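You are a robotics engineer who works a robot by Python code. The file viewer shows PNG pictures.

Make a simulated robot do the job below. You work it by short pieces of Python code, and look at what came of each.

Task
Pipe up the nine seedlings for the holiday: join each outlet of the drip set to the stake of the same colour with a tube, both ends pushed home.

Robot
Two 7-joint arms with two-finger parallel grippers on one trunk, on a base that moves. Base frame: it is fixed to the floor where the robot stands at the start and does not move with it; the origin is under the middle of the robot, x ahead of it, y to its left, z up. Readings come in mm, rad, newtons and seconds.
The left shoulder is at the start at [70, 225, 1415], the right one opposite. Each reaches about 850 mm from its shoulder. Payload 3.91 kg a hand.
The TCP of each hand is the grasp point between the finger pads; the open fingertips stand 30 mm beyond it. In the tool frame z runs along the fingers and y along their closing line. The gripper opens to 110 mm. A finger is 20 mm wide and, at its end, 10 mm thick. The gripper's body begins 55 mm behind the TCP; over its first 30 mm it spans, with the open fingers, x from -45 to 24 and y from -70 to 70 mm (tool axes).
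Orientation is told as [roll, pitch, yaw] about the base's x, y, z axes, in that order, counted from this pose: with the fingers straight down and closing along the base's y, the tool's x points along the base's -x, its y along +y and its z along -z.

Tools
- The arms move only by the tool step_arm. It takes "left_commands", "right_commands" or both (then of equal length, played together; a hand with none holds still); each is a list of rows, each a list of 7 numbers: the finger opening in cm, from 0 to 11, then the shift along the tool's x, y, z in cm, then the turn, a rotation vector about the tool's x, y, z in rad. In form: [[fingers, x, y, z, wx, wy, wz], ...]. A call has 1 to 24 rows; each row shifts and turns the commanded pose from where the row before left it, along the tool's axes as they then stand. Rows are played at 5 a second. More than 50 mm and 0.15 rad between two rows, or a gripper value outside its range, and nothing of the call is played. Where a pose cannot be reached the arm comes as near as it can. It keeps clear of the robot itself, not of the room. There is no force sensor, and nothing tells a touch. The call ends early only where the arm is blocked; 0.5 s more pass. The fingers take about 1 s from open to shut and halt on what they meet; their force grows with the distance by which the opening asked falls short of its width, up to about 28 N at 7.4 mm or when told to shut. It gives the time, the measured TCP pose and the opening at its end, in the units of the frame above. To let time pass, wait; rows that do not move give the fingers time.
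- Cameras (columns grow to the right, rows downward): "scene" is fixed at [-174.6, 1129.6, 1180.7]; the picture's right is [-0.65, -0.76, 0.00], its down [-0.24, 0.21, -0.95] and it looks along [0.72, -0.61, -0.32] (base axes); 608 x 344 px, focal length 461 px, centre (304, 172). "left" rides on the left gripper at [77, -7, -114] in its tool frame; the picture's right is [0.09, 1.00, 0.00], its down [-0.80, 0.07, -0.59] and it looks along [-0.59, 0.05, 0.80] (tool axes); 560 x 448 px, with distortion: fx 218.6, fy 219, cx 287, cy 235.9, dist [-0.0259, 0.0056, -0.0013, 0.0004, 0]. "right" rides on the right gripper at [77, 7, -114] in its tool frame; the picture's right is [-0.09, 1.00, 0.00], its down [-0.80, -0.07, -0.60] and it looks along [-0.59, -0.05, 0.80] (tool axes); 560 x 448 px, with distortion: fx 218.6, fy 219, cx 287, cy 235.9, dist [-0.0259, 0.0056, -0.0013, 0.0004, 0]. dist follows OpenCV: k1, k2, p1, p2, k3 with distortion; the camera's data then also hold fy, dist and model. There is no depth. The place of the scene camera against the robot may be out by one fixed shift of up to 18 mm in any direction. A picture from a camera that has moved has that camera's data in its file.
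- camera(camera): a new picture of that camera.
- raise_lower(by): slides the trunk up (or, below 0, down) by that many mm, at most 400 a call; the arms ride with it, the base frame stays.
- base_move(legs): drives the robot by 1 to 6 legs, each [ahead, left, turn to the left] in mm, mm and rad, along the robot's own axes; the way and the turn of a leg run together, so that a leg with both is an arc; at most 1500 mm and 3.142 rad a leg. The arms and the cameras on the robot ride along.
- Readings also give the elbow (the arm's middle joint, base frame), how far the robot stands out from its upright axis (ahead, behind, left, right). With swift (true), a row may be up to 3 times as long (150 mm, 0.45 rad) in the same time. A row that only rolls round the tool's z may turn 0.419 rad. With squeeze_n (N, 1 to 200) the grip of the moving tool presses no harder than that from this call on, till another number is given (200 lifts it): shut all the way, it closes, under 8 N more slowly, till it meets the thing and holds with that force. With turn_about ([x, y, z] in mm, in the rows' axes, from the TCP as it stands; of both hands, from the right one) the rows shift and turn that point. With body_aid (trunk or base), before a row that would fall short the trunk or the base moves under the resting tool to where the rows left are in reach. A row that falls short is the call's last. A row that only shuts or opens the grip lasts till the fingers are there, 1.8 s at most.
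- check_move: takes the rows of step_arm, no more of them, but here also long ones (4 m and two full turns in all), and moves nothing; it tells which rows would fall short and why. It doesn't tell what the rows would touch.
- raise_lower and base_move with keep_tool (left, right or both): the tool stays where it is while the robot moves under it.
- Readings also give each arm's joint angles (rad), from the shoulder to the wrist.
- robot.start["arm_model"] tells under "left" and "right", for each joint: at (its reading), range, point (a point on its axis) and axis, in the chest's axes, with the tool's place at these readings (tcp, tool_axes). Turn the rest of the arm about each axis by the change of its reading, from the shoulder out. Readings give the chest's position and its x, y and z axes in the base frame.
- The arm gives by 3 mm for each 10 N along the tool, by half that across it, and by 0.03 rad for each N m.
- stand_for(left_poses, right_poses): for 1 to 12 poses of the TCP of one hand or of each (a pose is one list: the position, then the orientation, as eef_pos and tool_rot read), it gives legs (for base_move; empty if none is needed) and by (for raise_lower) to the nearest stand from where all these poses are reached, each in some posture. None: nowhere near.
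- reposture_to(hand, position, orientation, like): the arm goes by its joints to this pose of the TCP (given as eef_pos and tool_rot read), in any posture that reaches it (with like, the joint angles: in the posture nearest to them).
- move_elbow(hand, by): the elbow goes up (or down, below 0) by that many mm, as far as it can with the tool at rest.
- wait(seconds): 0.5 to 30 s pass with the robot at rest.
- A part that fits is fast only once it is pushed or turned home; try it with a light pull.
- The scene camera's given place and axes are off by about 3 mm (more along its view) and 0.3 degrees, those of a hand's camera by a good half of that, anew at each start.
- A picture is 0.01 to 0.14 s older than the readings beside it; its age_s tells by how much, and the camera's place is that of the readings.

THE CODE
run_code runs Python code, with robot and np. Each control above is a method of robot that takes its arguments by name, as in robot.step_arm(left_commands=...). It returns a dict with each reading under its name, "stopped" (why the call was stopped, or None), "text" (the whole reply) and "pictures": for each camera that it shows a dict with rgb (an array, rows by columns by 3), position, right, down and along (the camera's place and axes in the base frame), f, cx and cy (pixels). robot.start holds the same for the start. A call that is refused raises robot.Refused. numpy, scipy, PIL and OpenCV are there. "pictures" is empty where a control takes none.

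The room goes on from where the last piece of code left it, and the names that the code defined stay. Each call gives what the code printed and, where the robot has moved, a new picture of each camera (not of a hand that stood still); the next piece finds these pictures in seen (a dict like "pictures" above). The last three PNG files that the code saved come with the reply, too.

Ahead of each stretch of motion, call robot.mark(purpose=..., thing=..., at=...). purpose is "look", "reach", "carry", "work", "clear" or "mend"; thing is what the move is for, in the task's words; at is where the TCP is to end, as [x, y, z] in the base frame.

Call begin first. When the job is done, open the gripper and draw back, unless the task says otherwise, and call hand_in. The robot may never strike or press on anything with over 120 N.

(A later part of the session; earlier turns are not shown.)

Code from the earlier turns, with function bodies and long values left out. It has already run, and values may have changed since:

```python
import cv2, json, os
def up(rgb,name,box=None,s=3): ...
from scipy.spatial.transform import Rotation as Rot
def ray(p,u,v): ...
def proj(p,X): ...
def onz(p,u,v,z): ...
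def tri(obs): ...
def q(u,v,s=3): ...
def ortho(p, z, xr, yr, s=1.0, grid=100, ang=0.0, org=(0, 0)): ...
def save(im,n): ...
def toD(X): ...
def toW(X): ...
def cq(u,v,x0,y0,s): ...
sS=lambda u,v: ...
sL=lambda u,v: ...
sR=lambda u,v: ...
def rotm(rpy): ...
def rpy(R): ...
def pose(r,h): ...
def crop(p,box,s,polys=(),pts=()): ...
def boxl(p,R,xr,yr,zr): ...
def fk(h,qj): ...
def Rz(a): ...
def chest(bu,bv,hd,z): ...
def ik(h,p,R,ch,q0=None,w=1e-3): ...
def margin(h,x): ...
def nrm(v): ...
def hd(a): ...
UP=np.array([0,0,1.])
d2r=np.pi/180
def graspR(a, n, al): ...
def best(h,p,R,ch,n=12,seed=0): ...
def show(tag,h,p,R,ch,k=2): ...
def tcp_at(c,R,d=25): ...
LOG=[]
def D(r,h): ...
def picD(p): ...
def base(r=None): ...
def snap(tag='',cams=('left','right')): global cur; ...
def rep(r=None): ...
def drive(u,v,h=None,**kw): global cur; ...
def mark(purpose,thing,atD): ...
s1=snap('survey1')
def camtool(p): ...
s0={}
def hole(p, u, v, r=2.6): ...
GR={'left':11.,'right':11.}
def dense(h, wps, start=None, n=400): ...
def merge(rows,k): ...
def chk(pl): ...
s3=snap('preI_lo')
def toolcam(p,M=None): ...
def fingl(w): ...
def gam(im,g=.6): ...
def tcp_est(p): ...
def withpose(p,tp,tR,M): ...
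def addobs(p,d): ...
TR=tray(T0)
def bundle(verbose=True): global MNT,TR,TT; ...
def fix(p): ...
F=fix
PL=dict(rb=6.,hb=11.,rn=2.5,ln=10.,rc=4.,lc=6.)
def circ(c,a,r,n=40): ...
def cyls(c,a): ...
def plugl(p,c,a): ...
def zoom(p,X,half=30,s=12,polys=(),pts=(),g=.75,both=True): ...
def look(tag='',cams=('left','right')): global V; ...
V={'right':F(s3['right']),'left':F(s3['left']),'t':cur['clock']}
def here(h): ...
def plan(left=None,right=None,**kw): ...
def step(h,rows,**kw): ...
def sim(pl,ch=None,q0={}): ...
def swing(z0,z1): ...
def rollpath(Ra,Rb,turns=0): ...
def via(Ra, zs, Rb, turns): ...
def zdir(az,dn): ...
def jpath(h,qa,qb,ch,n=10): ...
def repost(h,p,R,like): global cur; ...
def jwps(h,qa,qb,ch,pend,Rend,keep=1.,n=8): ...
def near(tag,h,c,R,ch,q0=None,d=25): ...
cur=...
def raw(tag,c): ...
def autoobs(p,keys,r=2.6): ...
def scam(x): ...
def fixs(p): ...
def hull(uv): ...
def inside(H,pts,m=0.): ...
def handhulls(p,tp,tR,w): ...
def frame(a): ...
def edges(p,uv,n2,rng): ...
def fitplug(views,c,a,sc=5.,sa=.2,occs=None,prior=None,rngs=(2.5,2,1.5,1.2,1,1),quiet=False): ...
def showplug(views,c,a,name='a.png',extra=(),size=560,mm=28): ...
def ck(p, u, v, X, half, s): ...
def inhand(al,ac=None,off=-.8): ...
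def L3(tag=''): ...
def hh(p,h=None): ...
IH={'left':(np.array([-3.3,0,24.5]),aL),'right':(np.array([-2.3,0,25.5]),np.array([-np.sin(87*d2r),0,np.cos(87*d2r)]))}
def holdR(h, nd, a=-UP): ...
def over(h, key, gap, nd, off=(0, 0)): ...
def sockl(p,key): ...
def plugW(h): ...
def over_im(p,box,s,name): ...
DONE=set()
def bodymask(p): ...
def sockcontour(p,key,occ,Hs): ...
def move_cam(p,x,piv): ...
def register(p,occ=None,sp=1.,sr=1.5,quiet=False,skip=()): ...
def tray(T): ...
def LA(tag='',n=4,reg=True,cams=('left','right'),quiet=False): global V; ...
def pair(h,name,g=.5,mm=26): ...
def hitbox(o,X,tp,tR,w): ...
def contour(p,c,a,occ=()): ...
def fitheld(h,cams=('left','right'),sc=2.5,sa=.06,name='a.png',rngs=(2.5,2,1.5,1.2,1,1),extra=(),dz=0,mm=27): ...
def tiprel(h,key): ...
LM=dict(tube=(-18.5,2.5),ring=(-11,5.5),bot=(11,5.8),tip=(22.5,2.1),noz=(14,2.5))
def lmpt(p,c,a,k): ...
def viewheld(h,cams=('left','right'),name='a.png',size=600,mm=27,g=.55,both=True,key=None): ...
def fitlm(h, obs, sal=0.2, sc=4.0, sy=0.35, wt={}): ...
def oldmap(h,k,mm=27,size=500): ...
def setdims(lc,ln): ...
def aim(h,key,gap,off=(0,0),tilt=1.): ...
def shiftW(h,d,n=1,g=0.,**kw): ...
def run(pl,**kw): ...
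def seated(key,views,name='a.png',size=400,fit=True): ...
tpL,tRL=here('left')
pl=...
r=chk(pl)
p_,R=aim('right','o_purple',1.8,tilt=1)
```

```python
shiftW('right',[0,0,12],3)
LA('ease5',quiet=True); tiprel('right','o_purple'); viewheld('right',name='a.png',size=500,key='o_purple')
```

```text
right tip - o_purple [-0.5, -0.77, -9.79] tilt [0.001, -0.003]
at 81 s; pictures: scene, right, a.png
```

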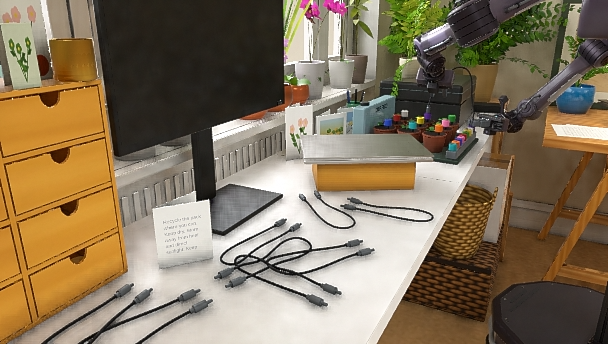

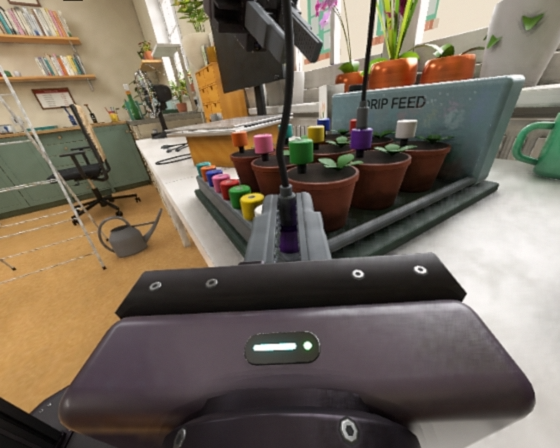

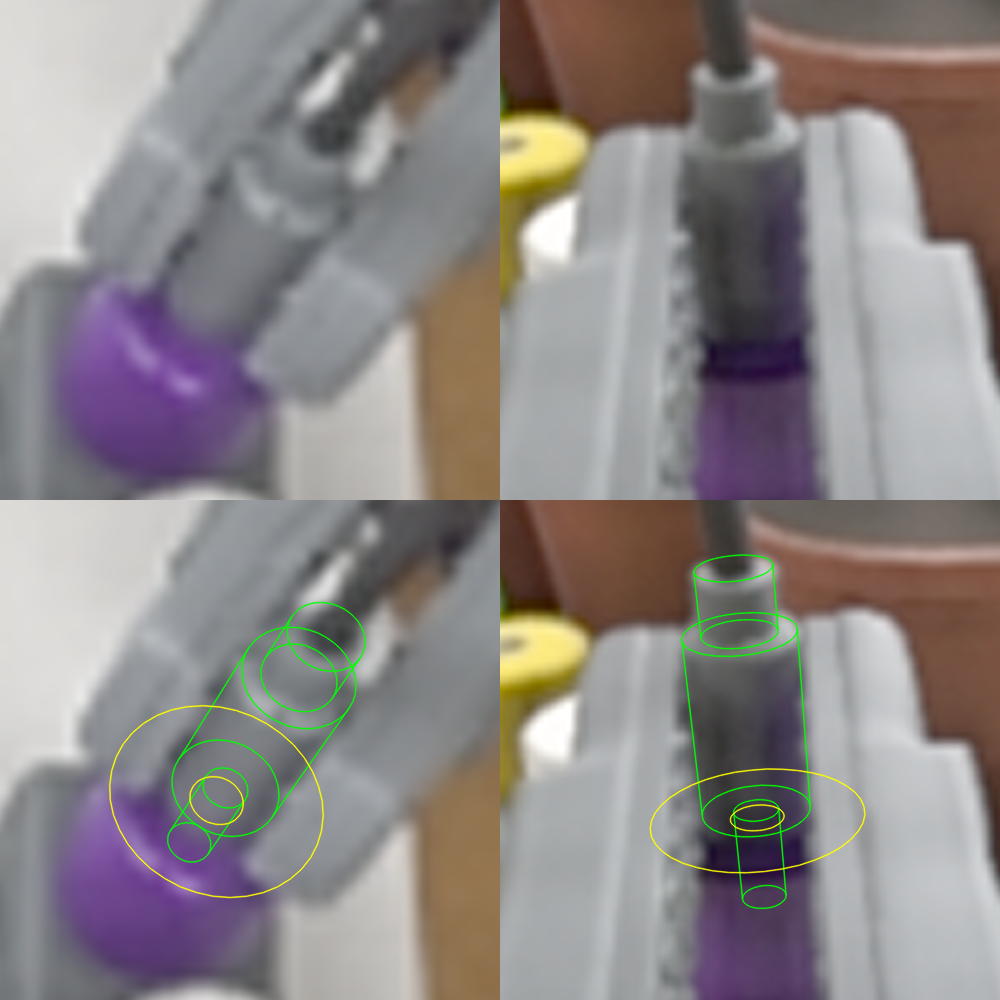

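```python
mark('clear','plug in the purple outlet',V['right']['tp']-V['right']['tR'][:,2]*60)
step('right',[[2.8,0,0,0,0,0,0]])
LA('open5',quiet=True)
def seatview(keys,cams=('left','right'),name='a.png',size=400,mm=24,g=.6,both=False):
    rows=[]
    for key in keys:
        top=[];bot=[]
        for k in cams:
            p=V[k]; c=TR[key]+UP*PL['hb']; ppm=np.linalg.norm(proj(p,c+np.array(p['right']))-proj(p,c)); hf=mm*ppm; u,v=proj(p,c); s=size/(2*hf)
            im=cv2.warpAffine(gam(p['rgb'],g),np.array([[1/s,0,u-hf],[0,1/s,v-hf]]),(size,size),flags=cv2.INTER_CUBIC|cv2.WARP_INVERSE_MAP); o=im.copy()
            pls=plugl(p,c,-UP); 
            for pl_,col in [(x,(0,255,0)) for x in [pls[0],pls[1],pls[8]]]+[(sockl(p,key)[0],(255,255,0))]:
                cv2.polylines(o,[np.round((proj(p,pl_)-[u-hf,v-hf])*s*4).astype(np.int32)],False,col,1,cv2.LINE_AA,2)
            top+=[im,o] if both else [o]
        rows.append(np.hstack(top))
    save(np.vstack(rows) if both else np.hstack(rows),name)
seatview(['o_purple','s_purple'],both=True)
```

```text
at 82 s; pictures: scene, right, a.png
```

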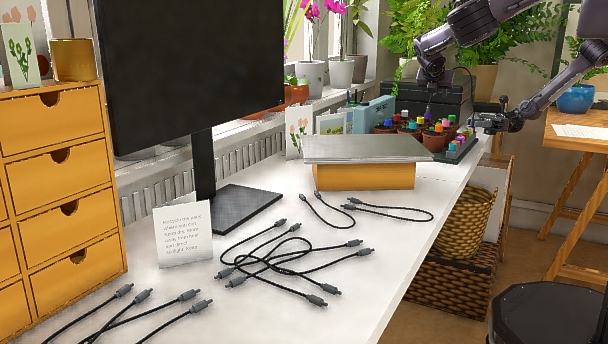

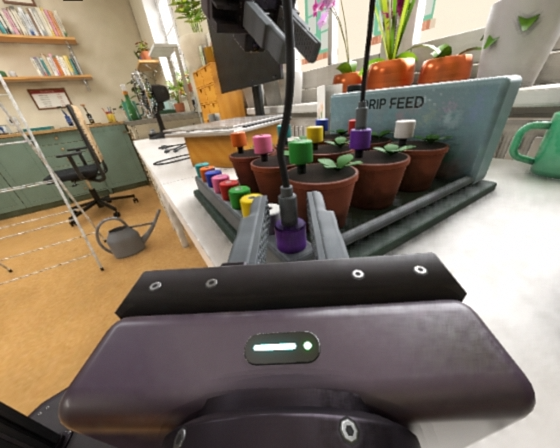

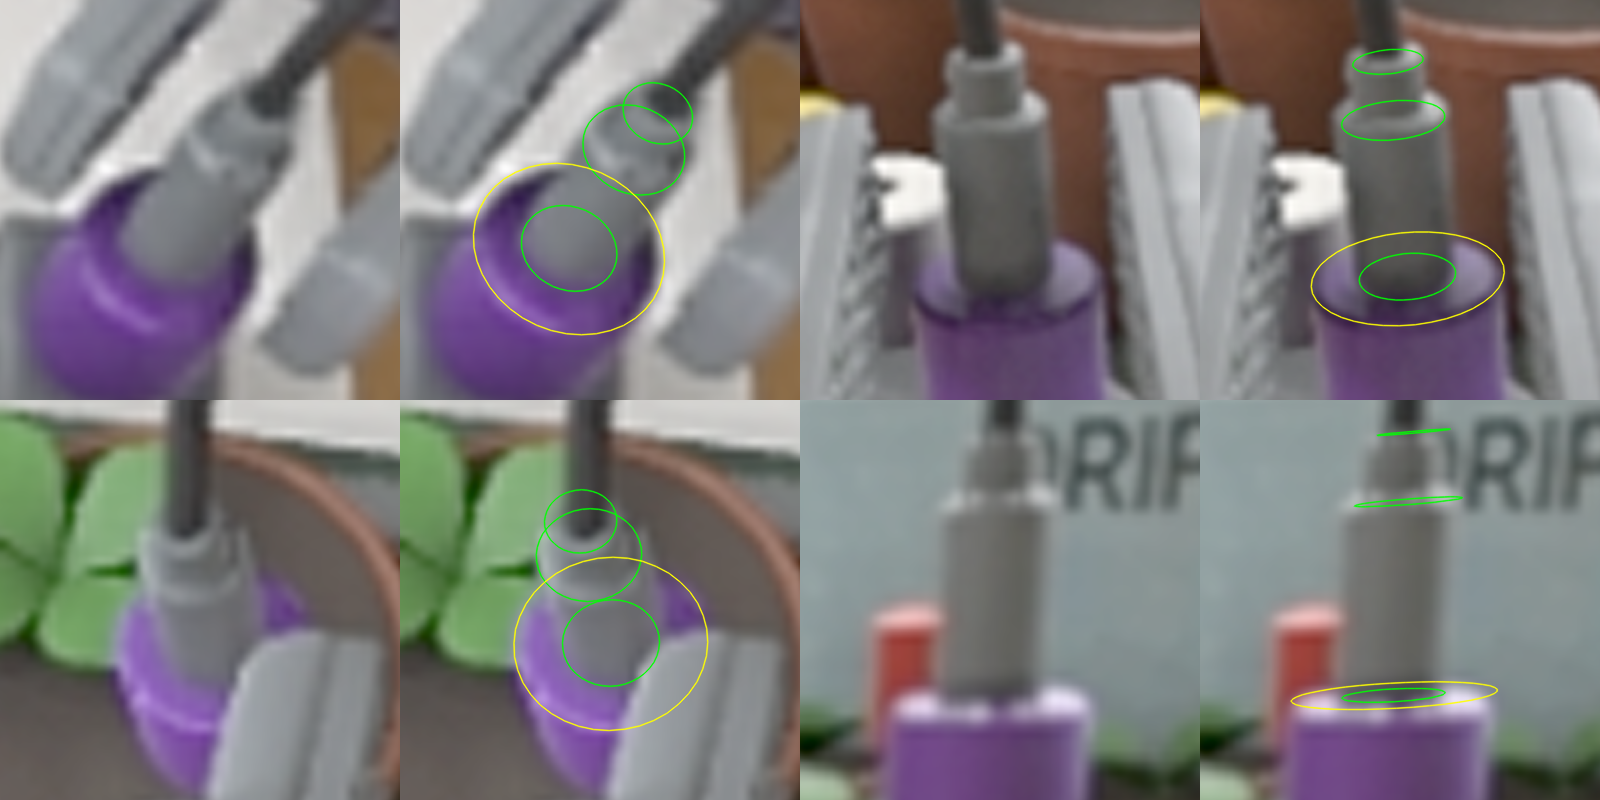

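```python
PL.update(hb=11.,ln=10.,lc=7.); LM.update(tube=(-18,2.5),ring=(-11,5.5),bot=(11,5.8),tip=(21,2.1),noz=(14,2.5))
DONE|={'o_purple','s_purple'}
DESK=735.
def pickpose(c,a,al=50,clear=3.):
    al*=d2r; at=np.array([-np.sin(al),0,np.cos(al)]); b=np.array([np.cos(al),0,np.sin(al)])
    ct=at*(at@np.array([-9.6,0,30])+clear-11)+b*(b@np.array([9.6,0,30])-5.3)
    R=graspR(nrm([a[0],a[1],0]),UP,al); return np.array([c[0],c[1],DESK+6])-R@ct,R,(ct,at)
def roll_to(h,Rb,q7want,R0_=None,q7=None):
    Ra=here(h)[1] if R0_ is None else R0_; q7=cur[h+'_joint angles'][6] if q7 is None else q7; sg=-1 if h=='left' else 1
    k=min((-1,0,1),key=lambda k:abs(q7+sg*rollpath(Ra,Rb,k)[1]-q7want)); return rollpath(Ra,Rb,k)
def deskfit(views,c,a,occs=None,**kw):
    pri=lambda c,a:np.array([(c[2]-DESK-6)/.4,a[2]/.01]); return fitplug(views,c,a,sc=4,sa=.15,prior=pri,occs=occs,**kw)
vs=[F(s1['left']),F(s3['left']),F(s0['right'])]
cA,aA=deskfit(vs,[639.7,127.5,741],hd(0)); showplug(vs,cA,aA,size=300)
gA,RA,ihA=pickpose(cA,aA); print(gA,ihA)
tpL,tRL=here('left'); tpR,tRR=here('right')
f,ro=roll_to('left',RA,1.4); print('roll',ro)
wl=[(.2,[575,-390,990],f(.15),3),(.45,[560,-200,1010],f(.45),3),(.72,[570,30,980],f(.8),2.8),(.9,gA+[-15,0,115],RA,2.6),(1,gA+[0,0,60],RA,2.6)]
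Rw=graspR(-UP,hd(-165*d2r),78*d2r)
wr=[(.22,tpR-tRR[:,2]*55+[0,0,5],None,3),(.7,[420,-520,930],Rw,4)]
pl=plan(left=wl,right=wr,v=42,w=.14); r=chk(pl)
```

```text
plug [641.  126.4 741. ] [0.999 0.05  0.011] sd [0.28, 0.27, 0.37] [0.009, 0.015] bias [-0.02, 0.01, -0.0] n [97, 97, 75] rms 0.50
[622.4 125.5 764.9] (array([ 1.1,  0. , 30.3]), array([-0.8,  0. ,  0.6]))
roll -4.406579041430566
rows 36 | every row is in reach
at 82 s; pictures: scene, a.png
```

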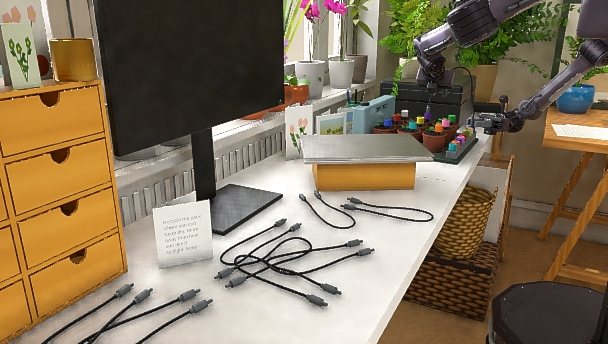

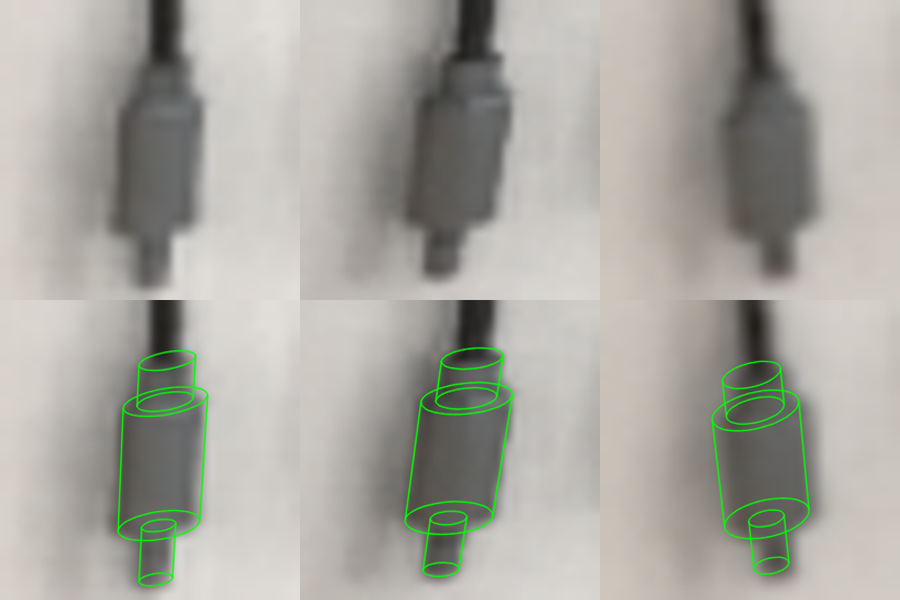

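```python
def handpts(w):
    P=[[x,s*(w/2+y),z] for x in(-10,10) for s in(-1,1) for y,z in((0,30),(10,30),(16,0),(16,-55))]
    P+=[[x,y,z] for x in(-22,24) for y in(-65,-30,0,30,65) for z in(-58,-85,-118)]+[[-45,y,z] for y in(-16,16) for z in(-55,-100)]
    P+=[np.array([92,0,-138])+24*np.array(d) for d in([1,0,0],[-1,0,0],[0,1,0],[0,-1,0],[0,0,1],[0,0,-1],[.7,0,.7])]
    P+=[[45*np.cos(t),45*np.sin(t),z] for t in np.arange(8)*np.pi/4 for z in(-140,-190,-235)]
    return np.array(P,float)
def rect(u0,u1,v0,v1): return [(u0,v0),(u1,v0),(u1,v1),(u0,v1)]
OBST=dict(books=([(489,-31),(611,-223),(871,-68),(749,124)],800,857),pots=(rect(530,790,-600,-335),735,848),tank=(rect(765,830,-590,-300),735,905),
  printer=(rect(558,950,-1130,-775),735,915),monitor=(rect(865,930,10,620),880,1330),mfoot=(rect(825,990,160,410),735,752),card=([(784,498),(852,570),(900,540),(860,480)],735,865),
  drawers=(rect(892,1130,607,1000),735,1065),sill=(rect(985,1300,-1300,1300),735,1600),desk=(rect(434,1100,-1400,1400),700,735))
def clear(pl,skip=('desk',)):
    for h,(Pk,Rk) in pl[1].items():
        hp=handpts(GR[h]*10); o={}
        for n,(poly,z0,z1) in OBST.items():
            if n in skip: continue
            H=hull(poly); m=(1e9,0)
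            for i,(p,R) in enumerate(zip(Pk,Rk)):
                X=hp@R.T+p; dz=np.maximum(X[:,2]-z1,z0-X[:,2]); idx=np.where(dz<min(m[0],80))[0]
                for j in idx:
                    dxy=-cv2.pointPolygonTest(H,(float(X[j,0]),float(X[j,1])),True); d=np.hypot(max(dxy,0),max(dz[j],0)) if max(dxy,dz[j])>0 else max(dxy,dz[j])
                    if d<m[0]: m=(d,i)
            if m[0]<70: o[n]='%.0f@%d'%m
        print(h,'clearance',o)
def flow(left=None,right=None,v=42,w=.14,**kw):
    pl=plan(left=left,right=right,v=v,w=w,**kw); sw=False
    while len(next(iter(pl[0].values())))>24 and w<.24:
        w+=.01; v=min(v+2,55); pl=plan(left=left,right=right,v=v,w=w,**kw); sw=w>.149 or v>49.5
    return pl,sw
def go(left=None,right=None,dry=False,cl=True,**kw):
    pl,sw=flow(left,right,**kw)
    if cl: clear(pl)
    r=chk(pl)
    if dry or 'every row' not in r['text']: return False
    ok=run(pl,**({'swift':True} if sw else {}))
    if not ok or 'reach' in cur['text']: print(cur['text']); rep()
    return ok
mark('reach','plug of the tube by the books',gA)
pl,sw=flow(wl,wr); clear(pl); print(sw,len(pl[0]['left_commands']))
```

```text
left clearance {'books': '31@24', 'pots': '60@0'}
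right clearance {'pots': '27@0'}
True 24
at 82 s; pictures: none, as the robot has not moved
```

```python
def viewplug(p,c,a,name='a.png',size=500,mm=40,g=.7,extra=()):
    ppm=np.linalg.norm(proj(p,c+np.array(p['right']))-proj(p,c)); hf=mm*ppm; u,v=proj(p,c); s=size/(2*hf)
    im=cv2.warpAffine(gam(p['rgb'],g),np.array([[1/s,0,u-hf],[0,1/s,v-hf]]),(size,size),flags=cv2.INTER_CUBIC|cv2.WARP_INVERSE_MAP); o=im.copy()
    for pl_ in plugl(p,c,a)+list(extra): cv2.polylines(o,[np.round((proj(p,pl_)-[u-hf,v-hf])*s*4).astype(np.int32)],False,(0,255,0),1,cv2.LINE_AA,2)
    if name: save(np.hstack([im,o]),name)
    return im,o
if go(wl,wr):
    rep(); LA('preA',n=2,reg=False); p=V['left']
    cA2,aA2=deskfit([p],cA,aA,occs=[hh(p)]); viewplug(p,cA2,aA2,size=400,mm=30)
```

```text
left clearance {'books': '31@24', 'pots': '60@0'}
right clearance {'pots': '27@0'}
rows 24 | every row is in reach
left [620.1 123.2 825.2] z [ 0.64  0.03 -0.77] w 25.5 q [0.799, 1.607, -1.96, 1.436, 0.239, -0.11, 1.937] el [ 319.7   97.9 1286.4]
right [ 421.6 -518.6  931.2] z [ 0.94  0.26 -0.2 ] w 39.5 q [-0.01, 0.777, -1.148, 2.03, 0.511, -0.12, -2.756] el [ -22.7 -779.  1070.7]
base [61.056, -365.845, -0.381] chest z 1295.8 stopped None t 87.6
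plug [644.3 127.4 741.3] [ 0.994 -0.023  0.106] sd [0.74, 0.1, 0.59] [0.008, 0.007] bias [0.25] n [90] rms 1.21
at 88 s; pictures: scene, right, left, a.png
```

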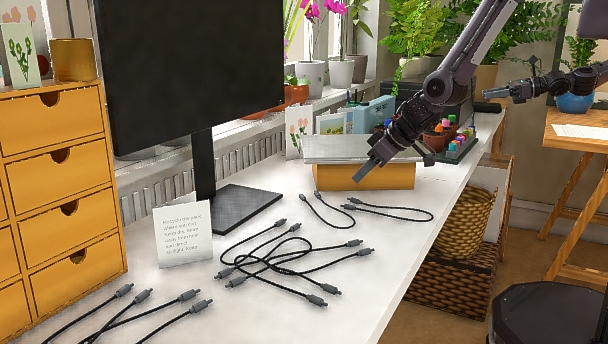

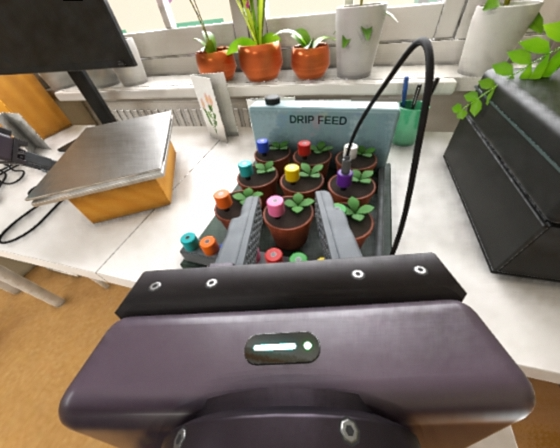

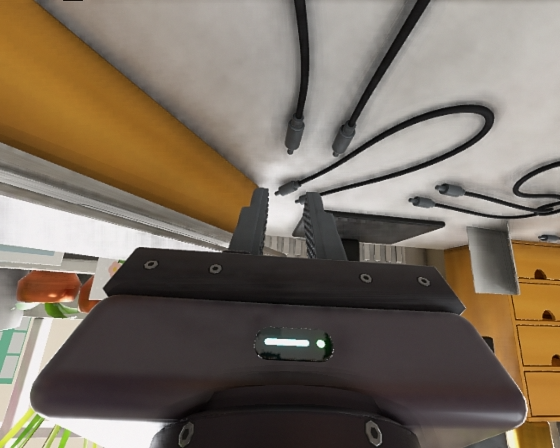

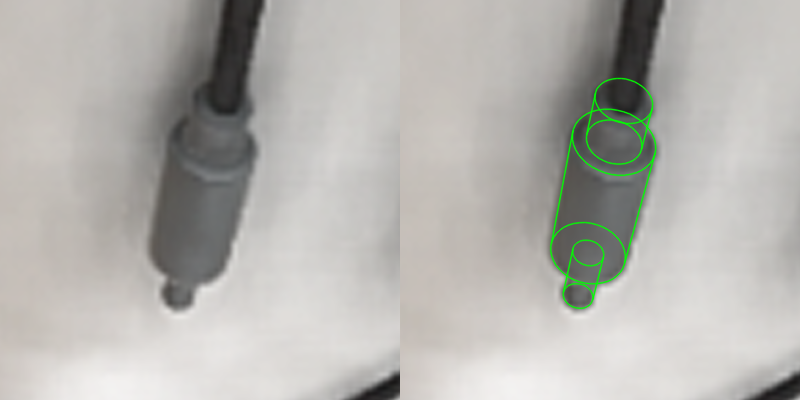

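```python
vs=[V['left'],F(s1['left']),F(s3['left']),F(s0['right']),F(s0['left'])]
c_,a_=fitplug(vs,cA+[1,1,1],aA,occs=[hh(V['left']),(),(),(),()]); showplug(vs[:4],c_,a_,size=400)
```

```text
plug [642.  127.5 739.8] [ 0.996 -0.011  0.086] sd [0.19, 0.08, 0.2] [0.008, 0.009] bias [0.38, 0.02, 0.0, -0.04, -0.01] n [60, 90, 99, 92, 89] rms 0.59
at 88 s; pictures: a.png
```

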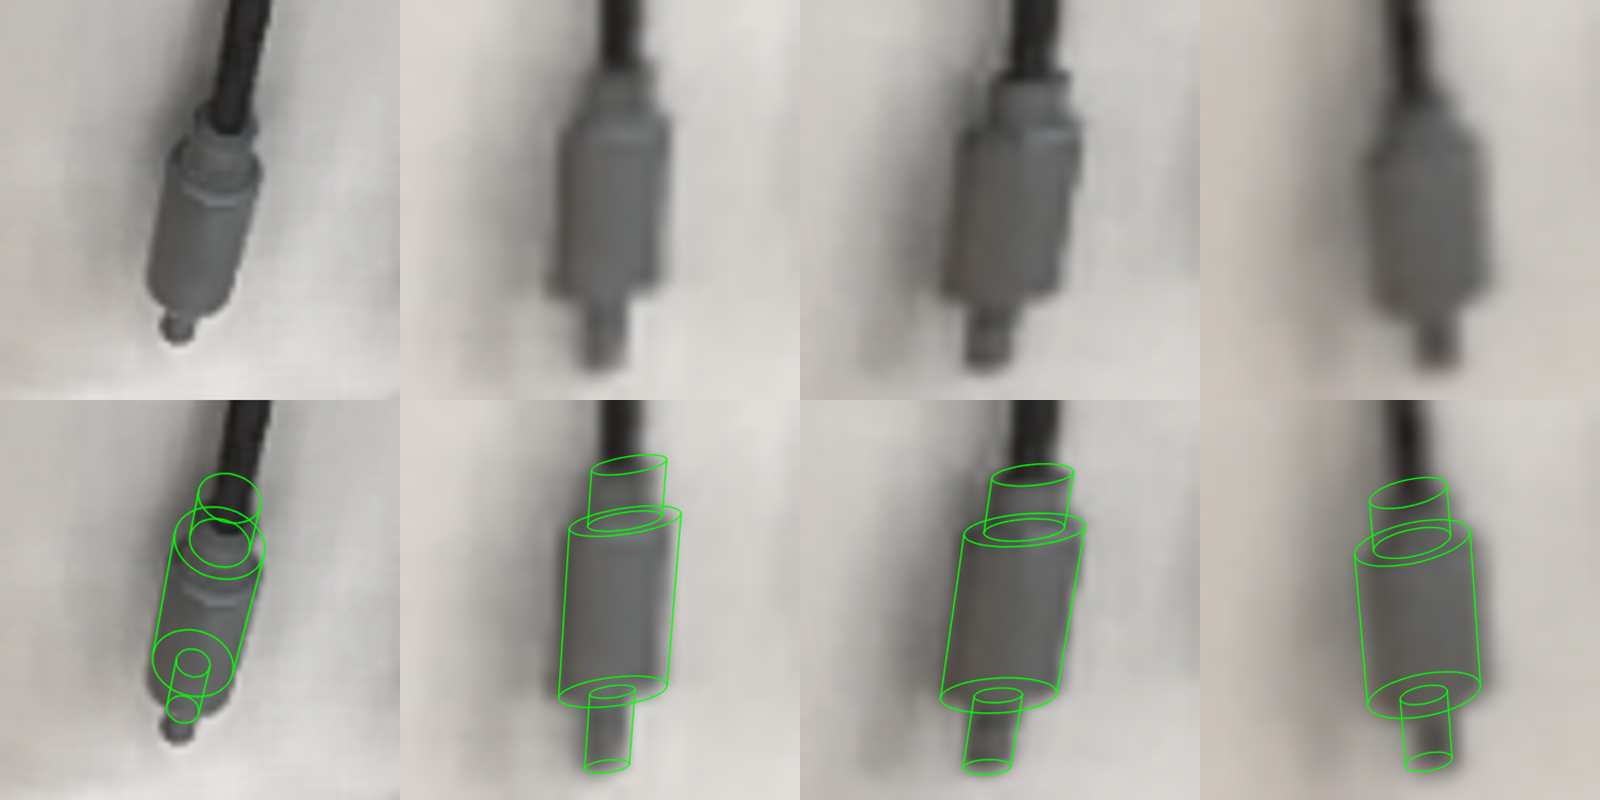

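```python
def pickpose(c,a,th=47,clear=3.,lift=.8):
    ah=nrm([a[0],a[1],0]); R=graspR(ah,UP,th*d2r); at=R.T@nrm(a)
    z=DESK+lift-(R@np.array([9.6,0,30]))[2]; p=np.array([c[0],c[1],z])
    ct=R.T@(c-p); d=at@ct+11-at@np.array([-9.6,0,30])-clear; p=p+ah*d/(ah@nrm(a))
    return p,R,(R.T@(c-p),at)
cA,aA=np.array([642.8,127.4,742.4]),nrm([.995,-.015,.1])
gA,RA,ihA=pickpose(cA,aA); print(gA,ihA)
def pickfit(c,a,rngs=(3,2.5,2,1.5,1.2,1,1)):
    p=V['left']; pri=lambda c,a:np.array([(c[2]-DESK-6-11*max(a[2],0))/.8,(a[2]-.07)/.05])
    c,a=fitplug([p],c,a,sc=2,sa=.1,prior=pri,occs=[dict(hand=(p['tp'],p['tR'],p['w']),hulls=hh(p,'left'))],rngs=rngs); viewplug(p,c,a,size=400,mm=30)
    print('tcp',p['tp'],'lowest corner %.1f'%((p['tp']+p['tR']@np.array([9.6,0,30]))[2]-DESK),'in tool',p['tR'].T@(c-p['tp'])); return c,a
run(plan(left=[(1,gA+[0,0,1],RA,2.4)],v=20)); LA('atA',n=2,reg=False); cA2,aA2=pickfit(cA,aA)
```

```text
[622.7 127.7 764.3] (array([ 0.2, -0. , 29.7]), array([-0.8, -0. ,  0.6]))
plug [641.  127.5 742.9] [ 0.994 -0.022  0.103] sd [1.83, 0.06, 0.67] [0.007, 0.007] bias [0.18] n [74] rms 0.48
tcp [621.9 128.5 764.3] lowest corner 0.8 in tool [ 0.5 -0.7 28.8]
at 89 s; pictures: scene, left, a.png
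```

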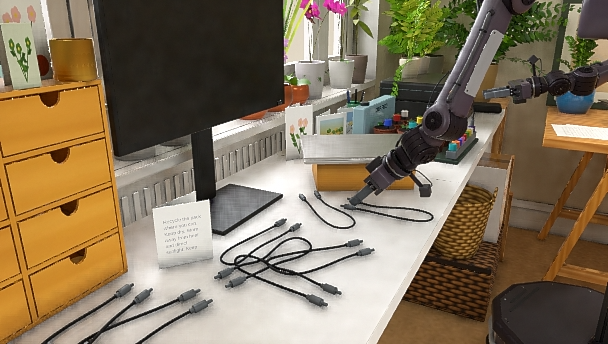

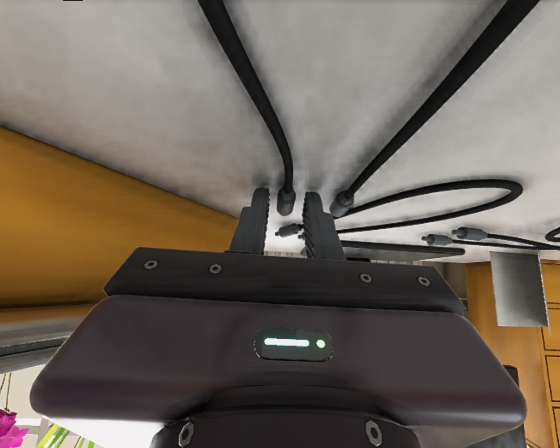

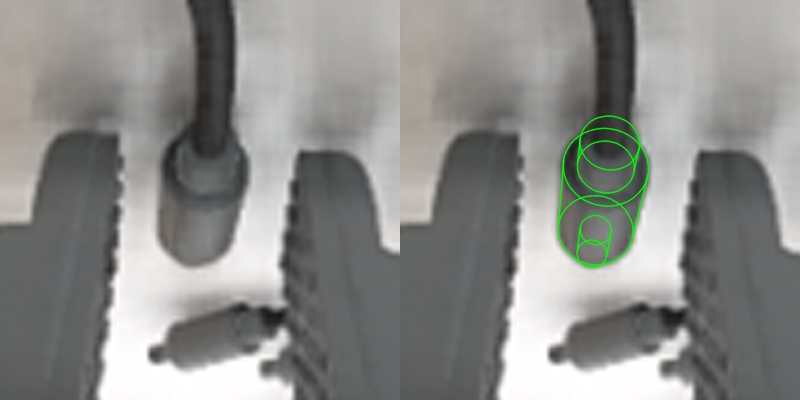

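```python
def closeon(h,d=(0,0,0)):
    tp,tR=here(h); s=tR.T@np.array(d,float)/10; step(h,[[0,*s,0,0,0]]); print('width',cur[h+'_gripper_width'])
def carry_wps(c1,nd=90,mid=None,up=110,zt=None,q7=-2.3):
    tp,tR=here('left'); Rh=holdR('left',nd); ph=np.array(c1)-Rh@IH['left'][0]; f,ro=roll_to('left',Rh,q7); print('roll %.2f'%ro)
    zt=zt or ph[2]+30; m=np.array(mid if mid is not None else [570,tp[1]-30,1080.],float)
    return [(.15,tp+[-10,0,up],f(.02,.03),0),(.45,m,f(.4,.5),0),(.75,[ph[0],(m[1]+ph[1])/2,zt],f(.8,.9),0),(1,ph,Rh,0)]
closeon('left',[-.8,-.5,0]); IH['left']=(np.array([0,0,29.5]),ihA[1])
LA('gripA',n=1,reg=False)
wl=carry_wps([580,-440,1110]); mark('carry','tube to the white stake',wl[-1][1])
if go(wl):
    cur=robot.wait(seconds=2); rep(); L3('holdA')
    up(V['right']['rgb'],'a.png',(130,0,450,270),3); up(V['scene']['rgb'],'b.png',(380,0,560,160),5)
```

```text
width 11.5
roll 4.31
left clearance {'books': '26@0'}
rows 26 | every row is in reach
left [ 579.6 -415.3 1127.6] z [ 0.  -0.8 -0.6] w 11.5 q [-0.583, 2.304, 0.204, 2.063, 0.127, 0.398, -1.499] el [ 413.1  -23.7 1456. ]
right [ 421.4 -520.   930.1] z [ 0.94  0.26 -0.21] w 39.5 q [-0.012, 0.773, -1.152, 2.026, 0.515, -0.117, -2.761] el [ -27.3 -782.4 1073.7]
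base [61.056, -365.845, -0.381] chest z 1297.2 stopped None t 99.3
at 100 s; pictures: scene, left, a.png, b.png
```

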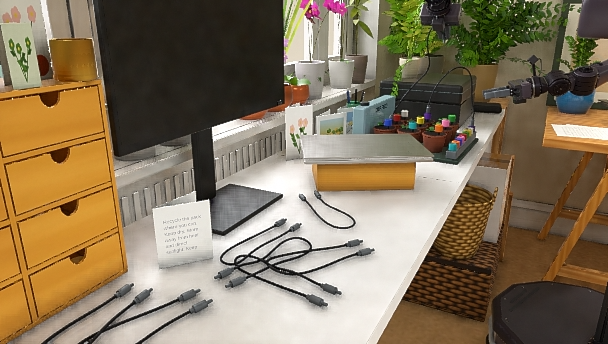

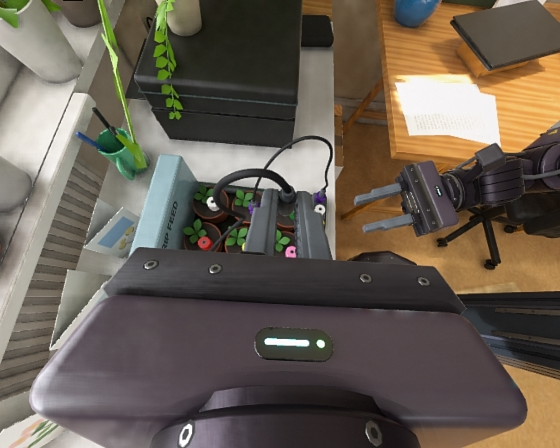

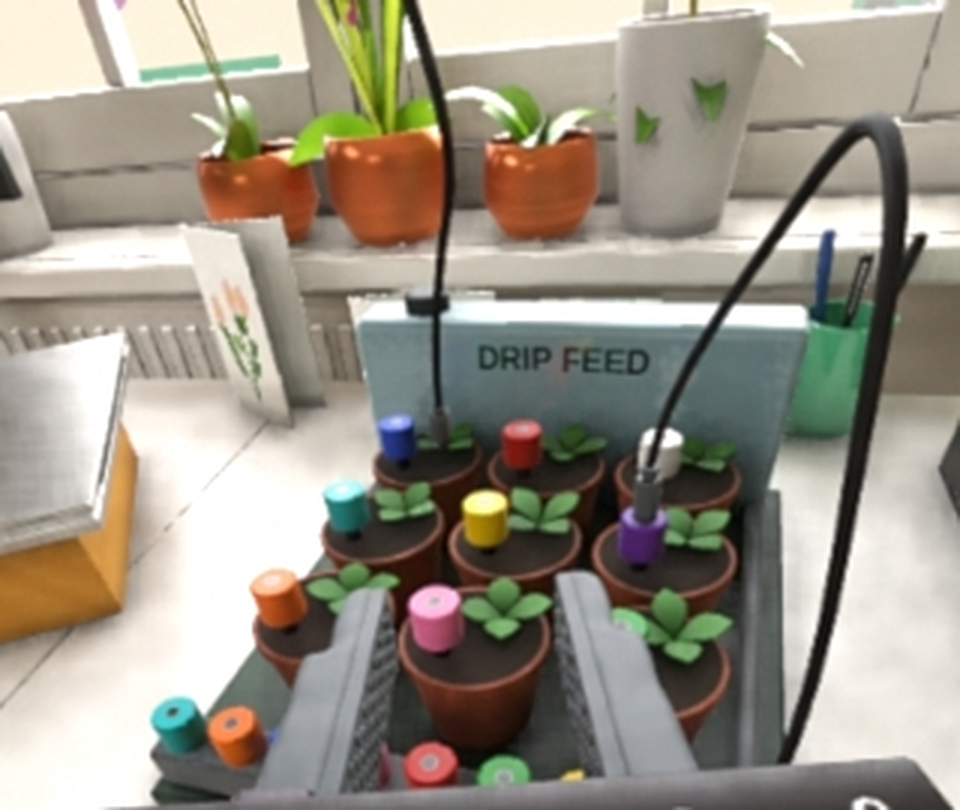

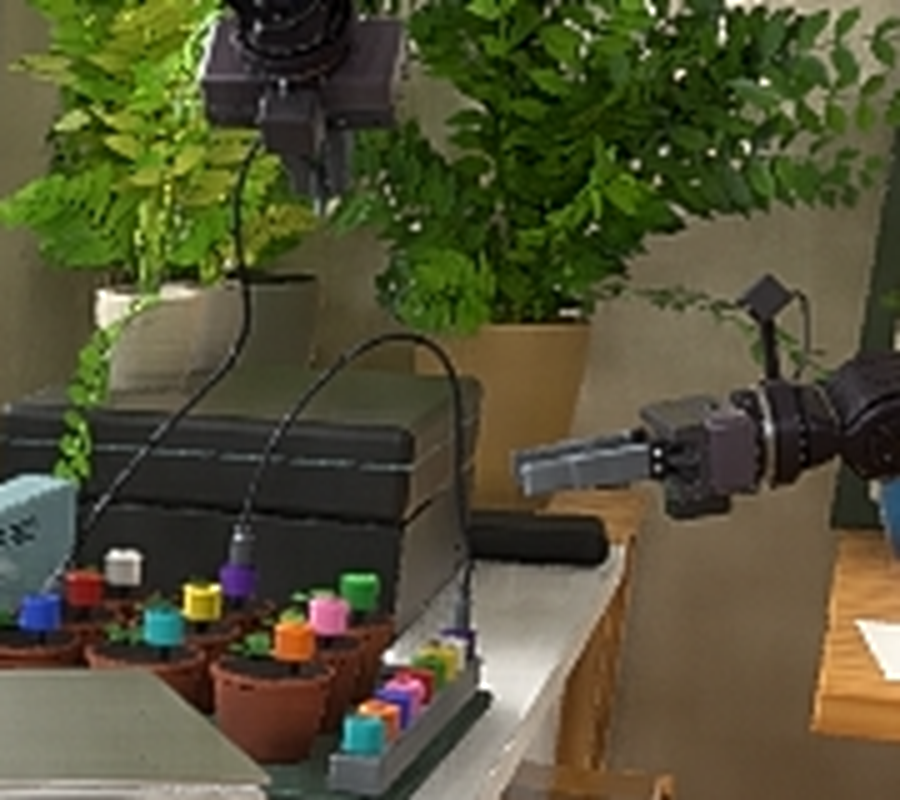

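```python
tp,tR=here('left'); c1=tp+tR@IH['left'][0]
Rt=Rot.from_rotvec([0,-.3,0]).as_matrix()@tR@Rz(1.05); print('tail',-Rt@IH['left'][1])
pt=np.array([600,-420,1225.])-Rt@IH['left'][0]
mark('mend','tube hanging on the far side',pt)
if go([(.45,tp+[0,5,90],tR@Rz(.15),0),(1,pt,Rt,0)],v=30,w=.12):
    cur=robot.wait(seconds=2); rep(); L3('holdA2')
    up(V['right']['rgb'],'a.png',(130,0,450,270),2); up(V['scene']['rgb'],'b.png',(380,0,560,160),4)
```

```text
tail [-0.9  0.2  0.4]
left clearance {}
rows 15 | every row is in reach
left [ 593.6 -397.8 1241.1] z [ 0.18 -0.79 -0.58] w 11.5 q [-0.155, 2.318, 0.093, 2.142, 0.04, 0.412, -2.606] el [ 340.2    5.3 1498.6]
right [ 421.4 -520.   930.1] z [ 0.94  0.26 -0.21] w 39.5 q [-0.01, 0.775, -1.15, 2.03, 0.513, -0.12, -2.759] el [ -23.  -782.4 1069.7]
base [61.056, -365.845, -0.381] chest z 1297.3 stopped None t 106.9
at 108 s; pictures: scene, left, a.png, b.png
```

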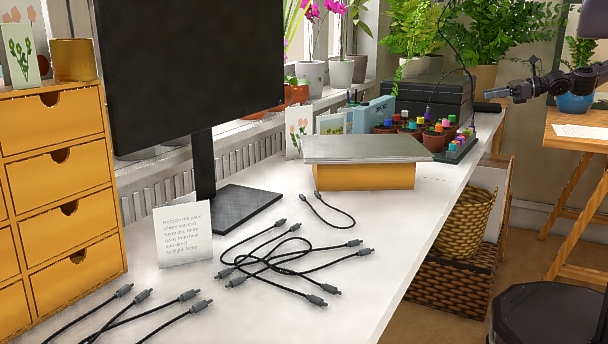

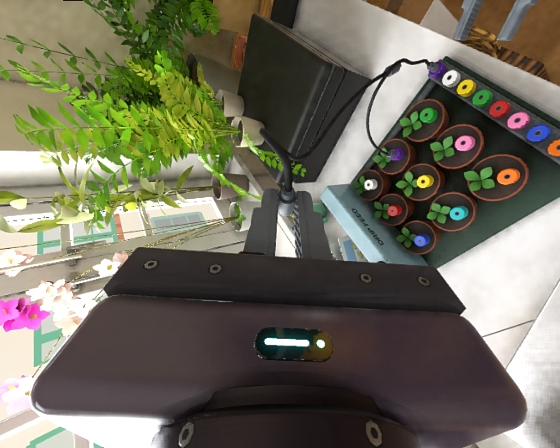

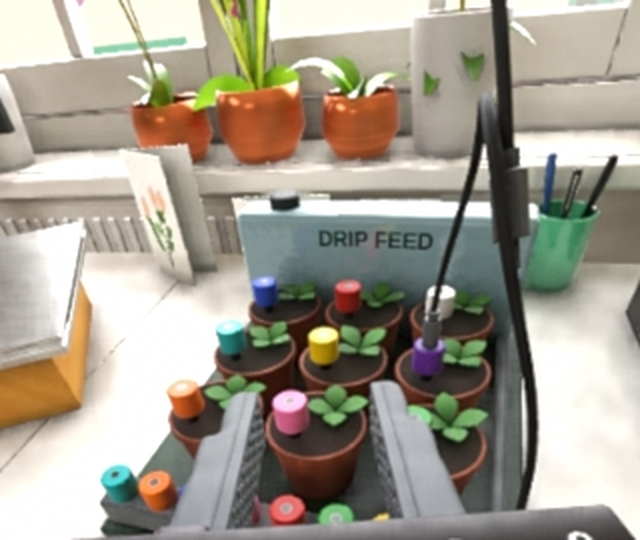

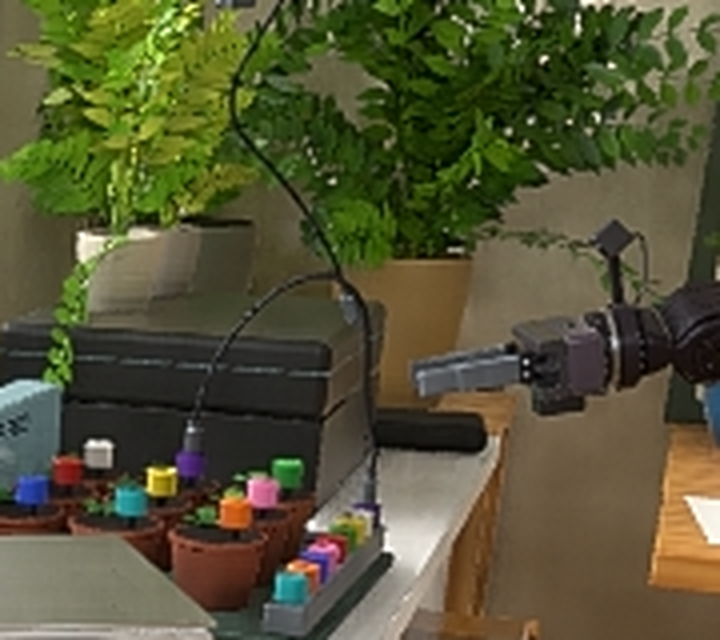

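```python
L3('holdA3')
a=crop(dict(V['left'],rgb=gam(V['left']['rgb'],.6)),(240,30,460,200),4); b=crop(dict(V['right'],rgb=gam(V['right']['rgb'],.6)),(320,0,440,170),4)
save(np.hstack([a,b]),'a.png')
print(tri([(V['left'],392,69),(V['right'],*cq(510,205,130,0,2))]))
```

```text
(array([ 515.8, -572. ,  973.3]), [0.9, 0.9])
at 112 s; pictures: a.png
```

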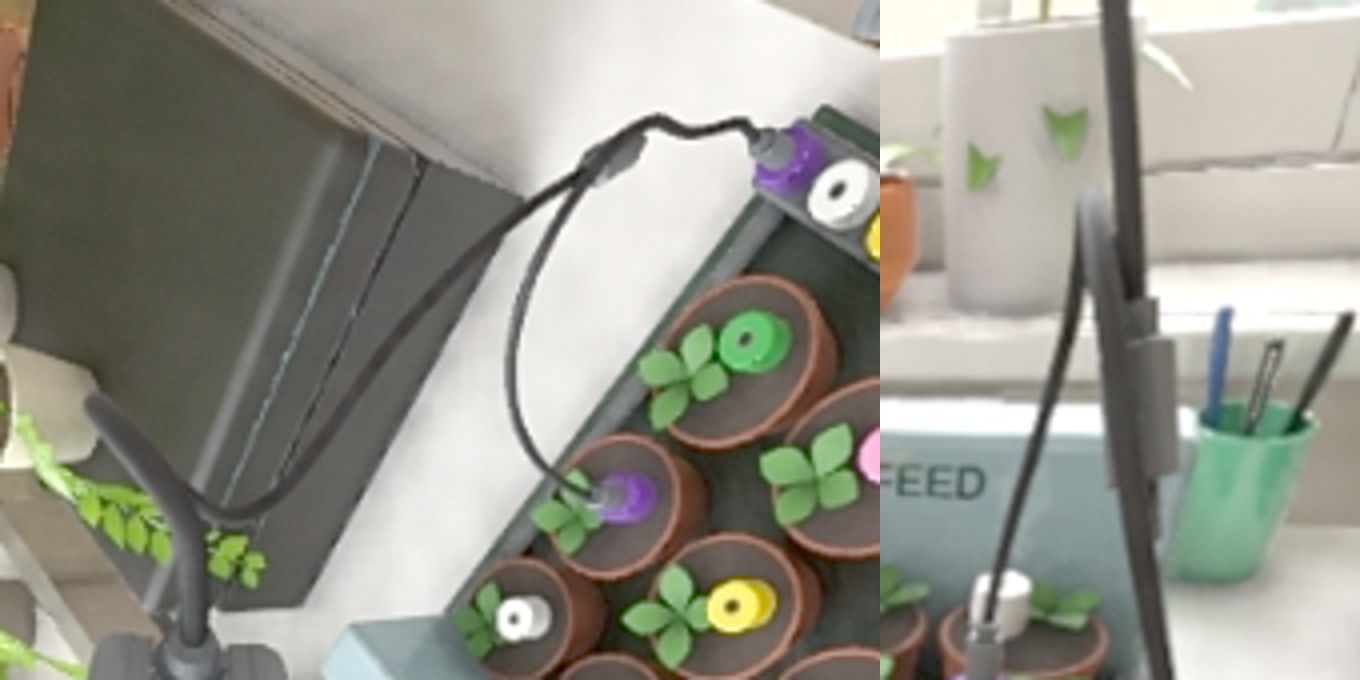

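```python
cur=robot.raise_lower(by=75); cur=robot.wait(seconds=3); L3('holdA4')
up(V['right']['rgb'],'a.png',(130,0,450,270),2); up(V['scene']['rgb'],'b.png',(380,0,560,160),4)
```

```text
at 122 s; pictures: scene, right, left, a.png, b.png
```

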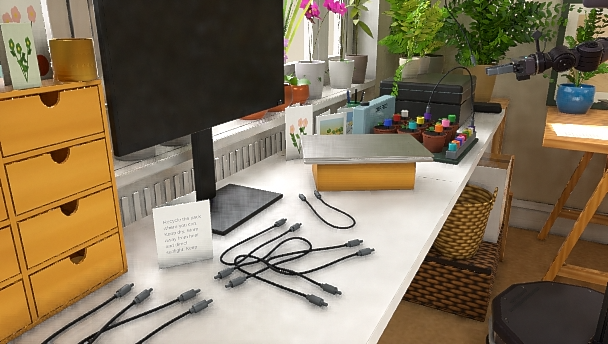

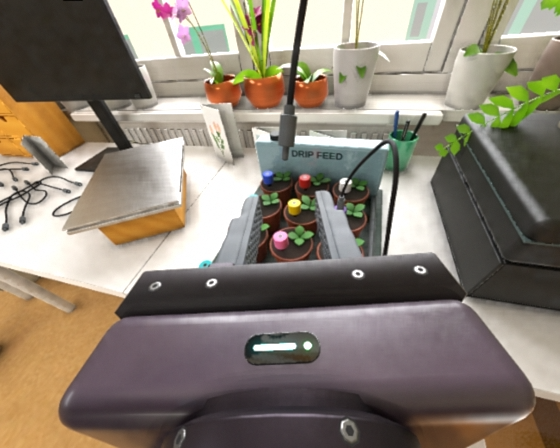

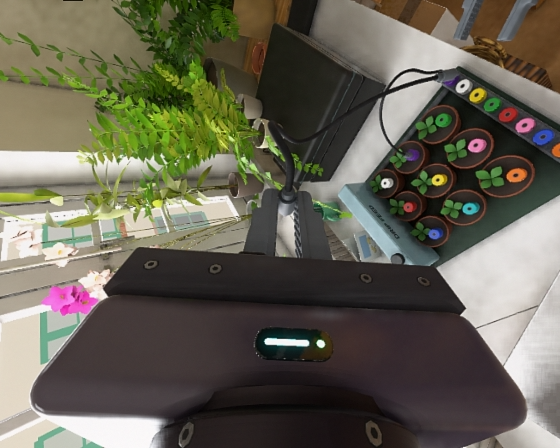

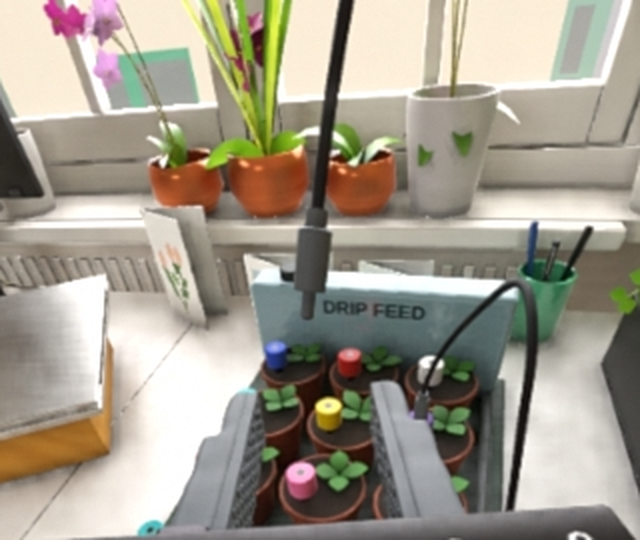

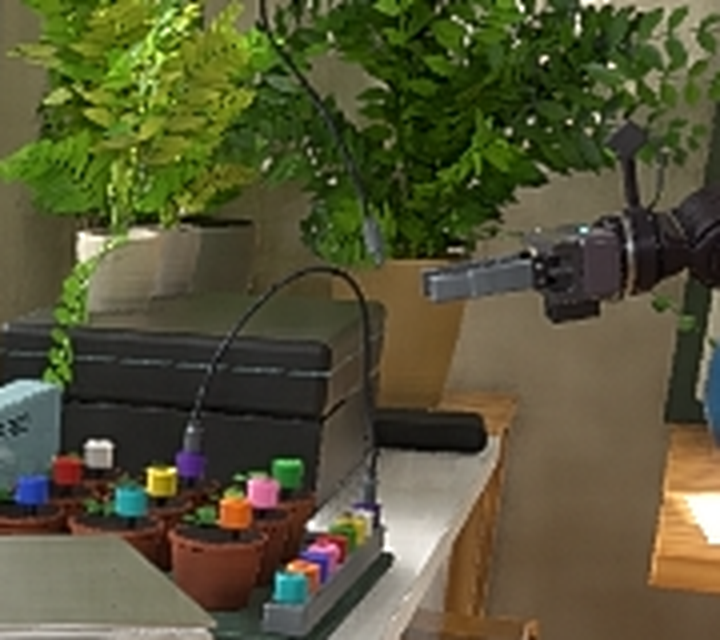

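```python
old=dict(V); L3('holdA5'); print(LOG[-1][1]['clock'])
a=crop(dict(V['left'],rgb=gam(V['left']['rgb'],.6)),(240,40,480,230),4); b=crop(dict(V['scene'],rgb=gam(V['scene']['rgb'],.6)),(410,0,500,95),8)
save(np.hstack([a,b]),'a.png')
save(ortho(F(s1['left']),738,(420,800),(60,330),2.5,50),'b.png')
```

```text
120.7
at 126 s; pictures: a.png, b.png
```

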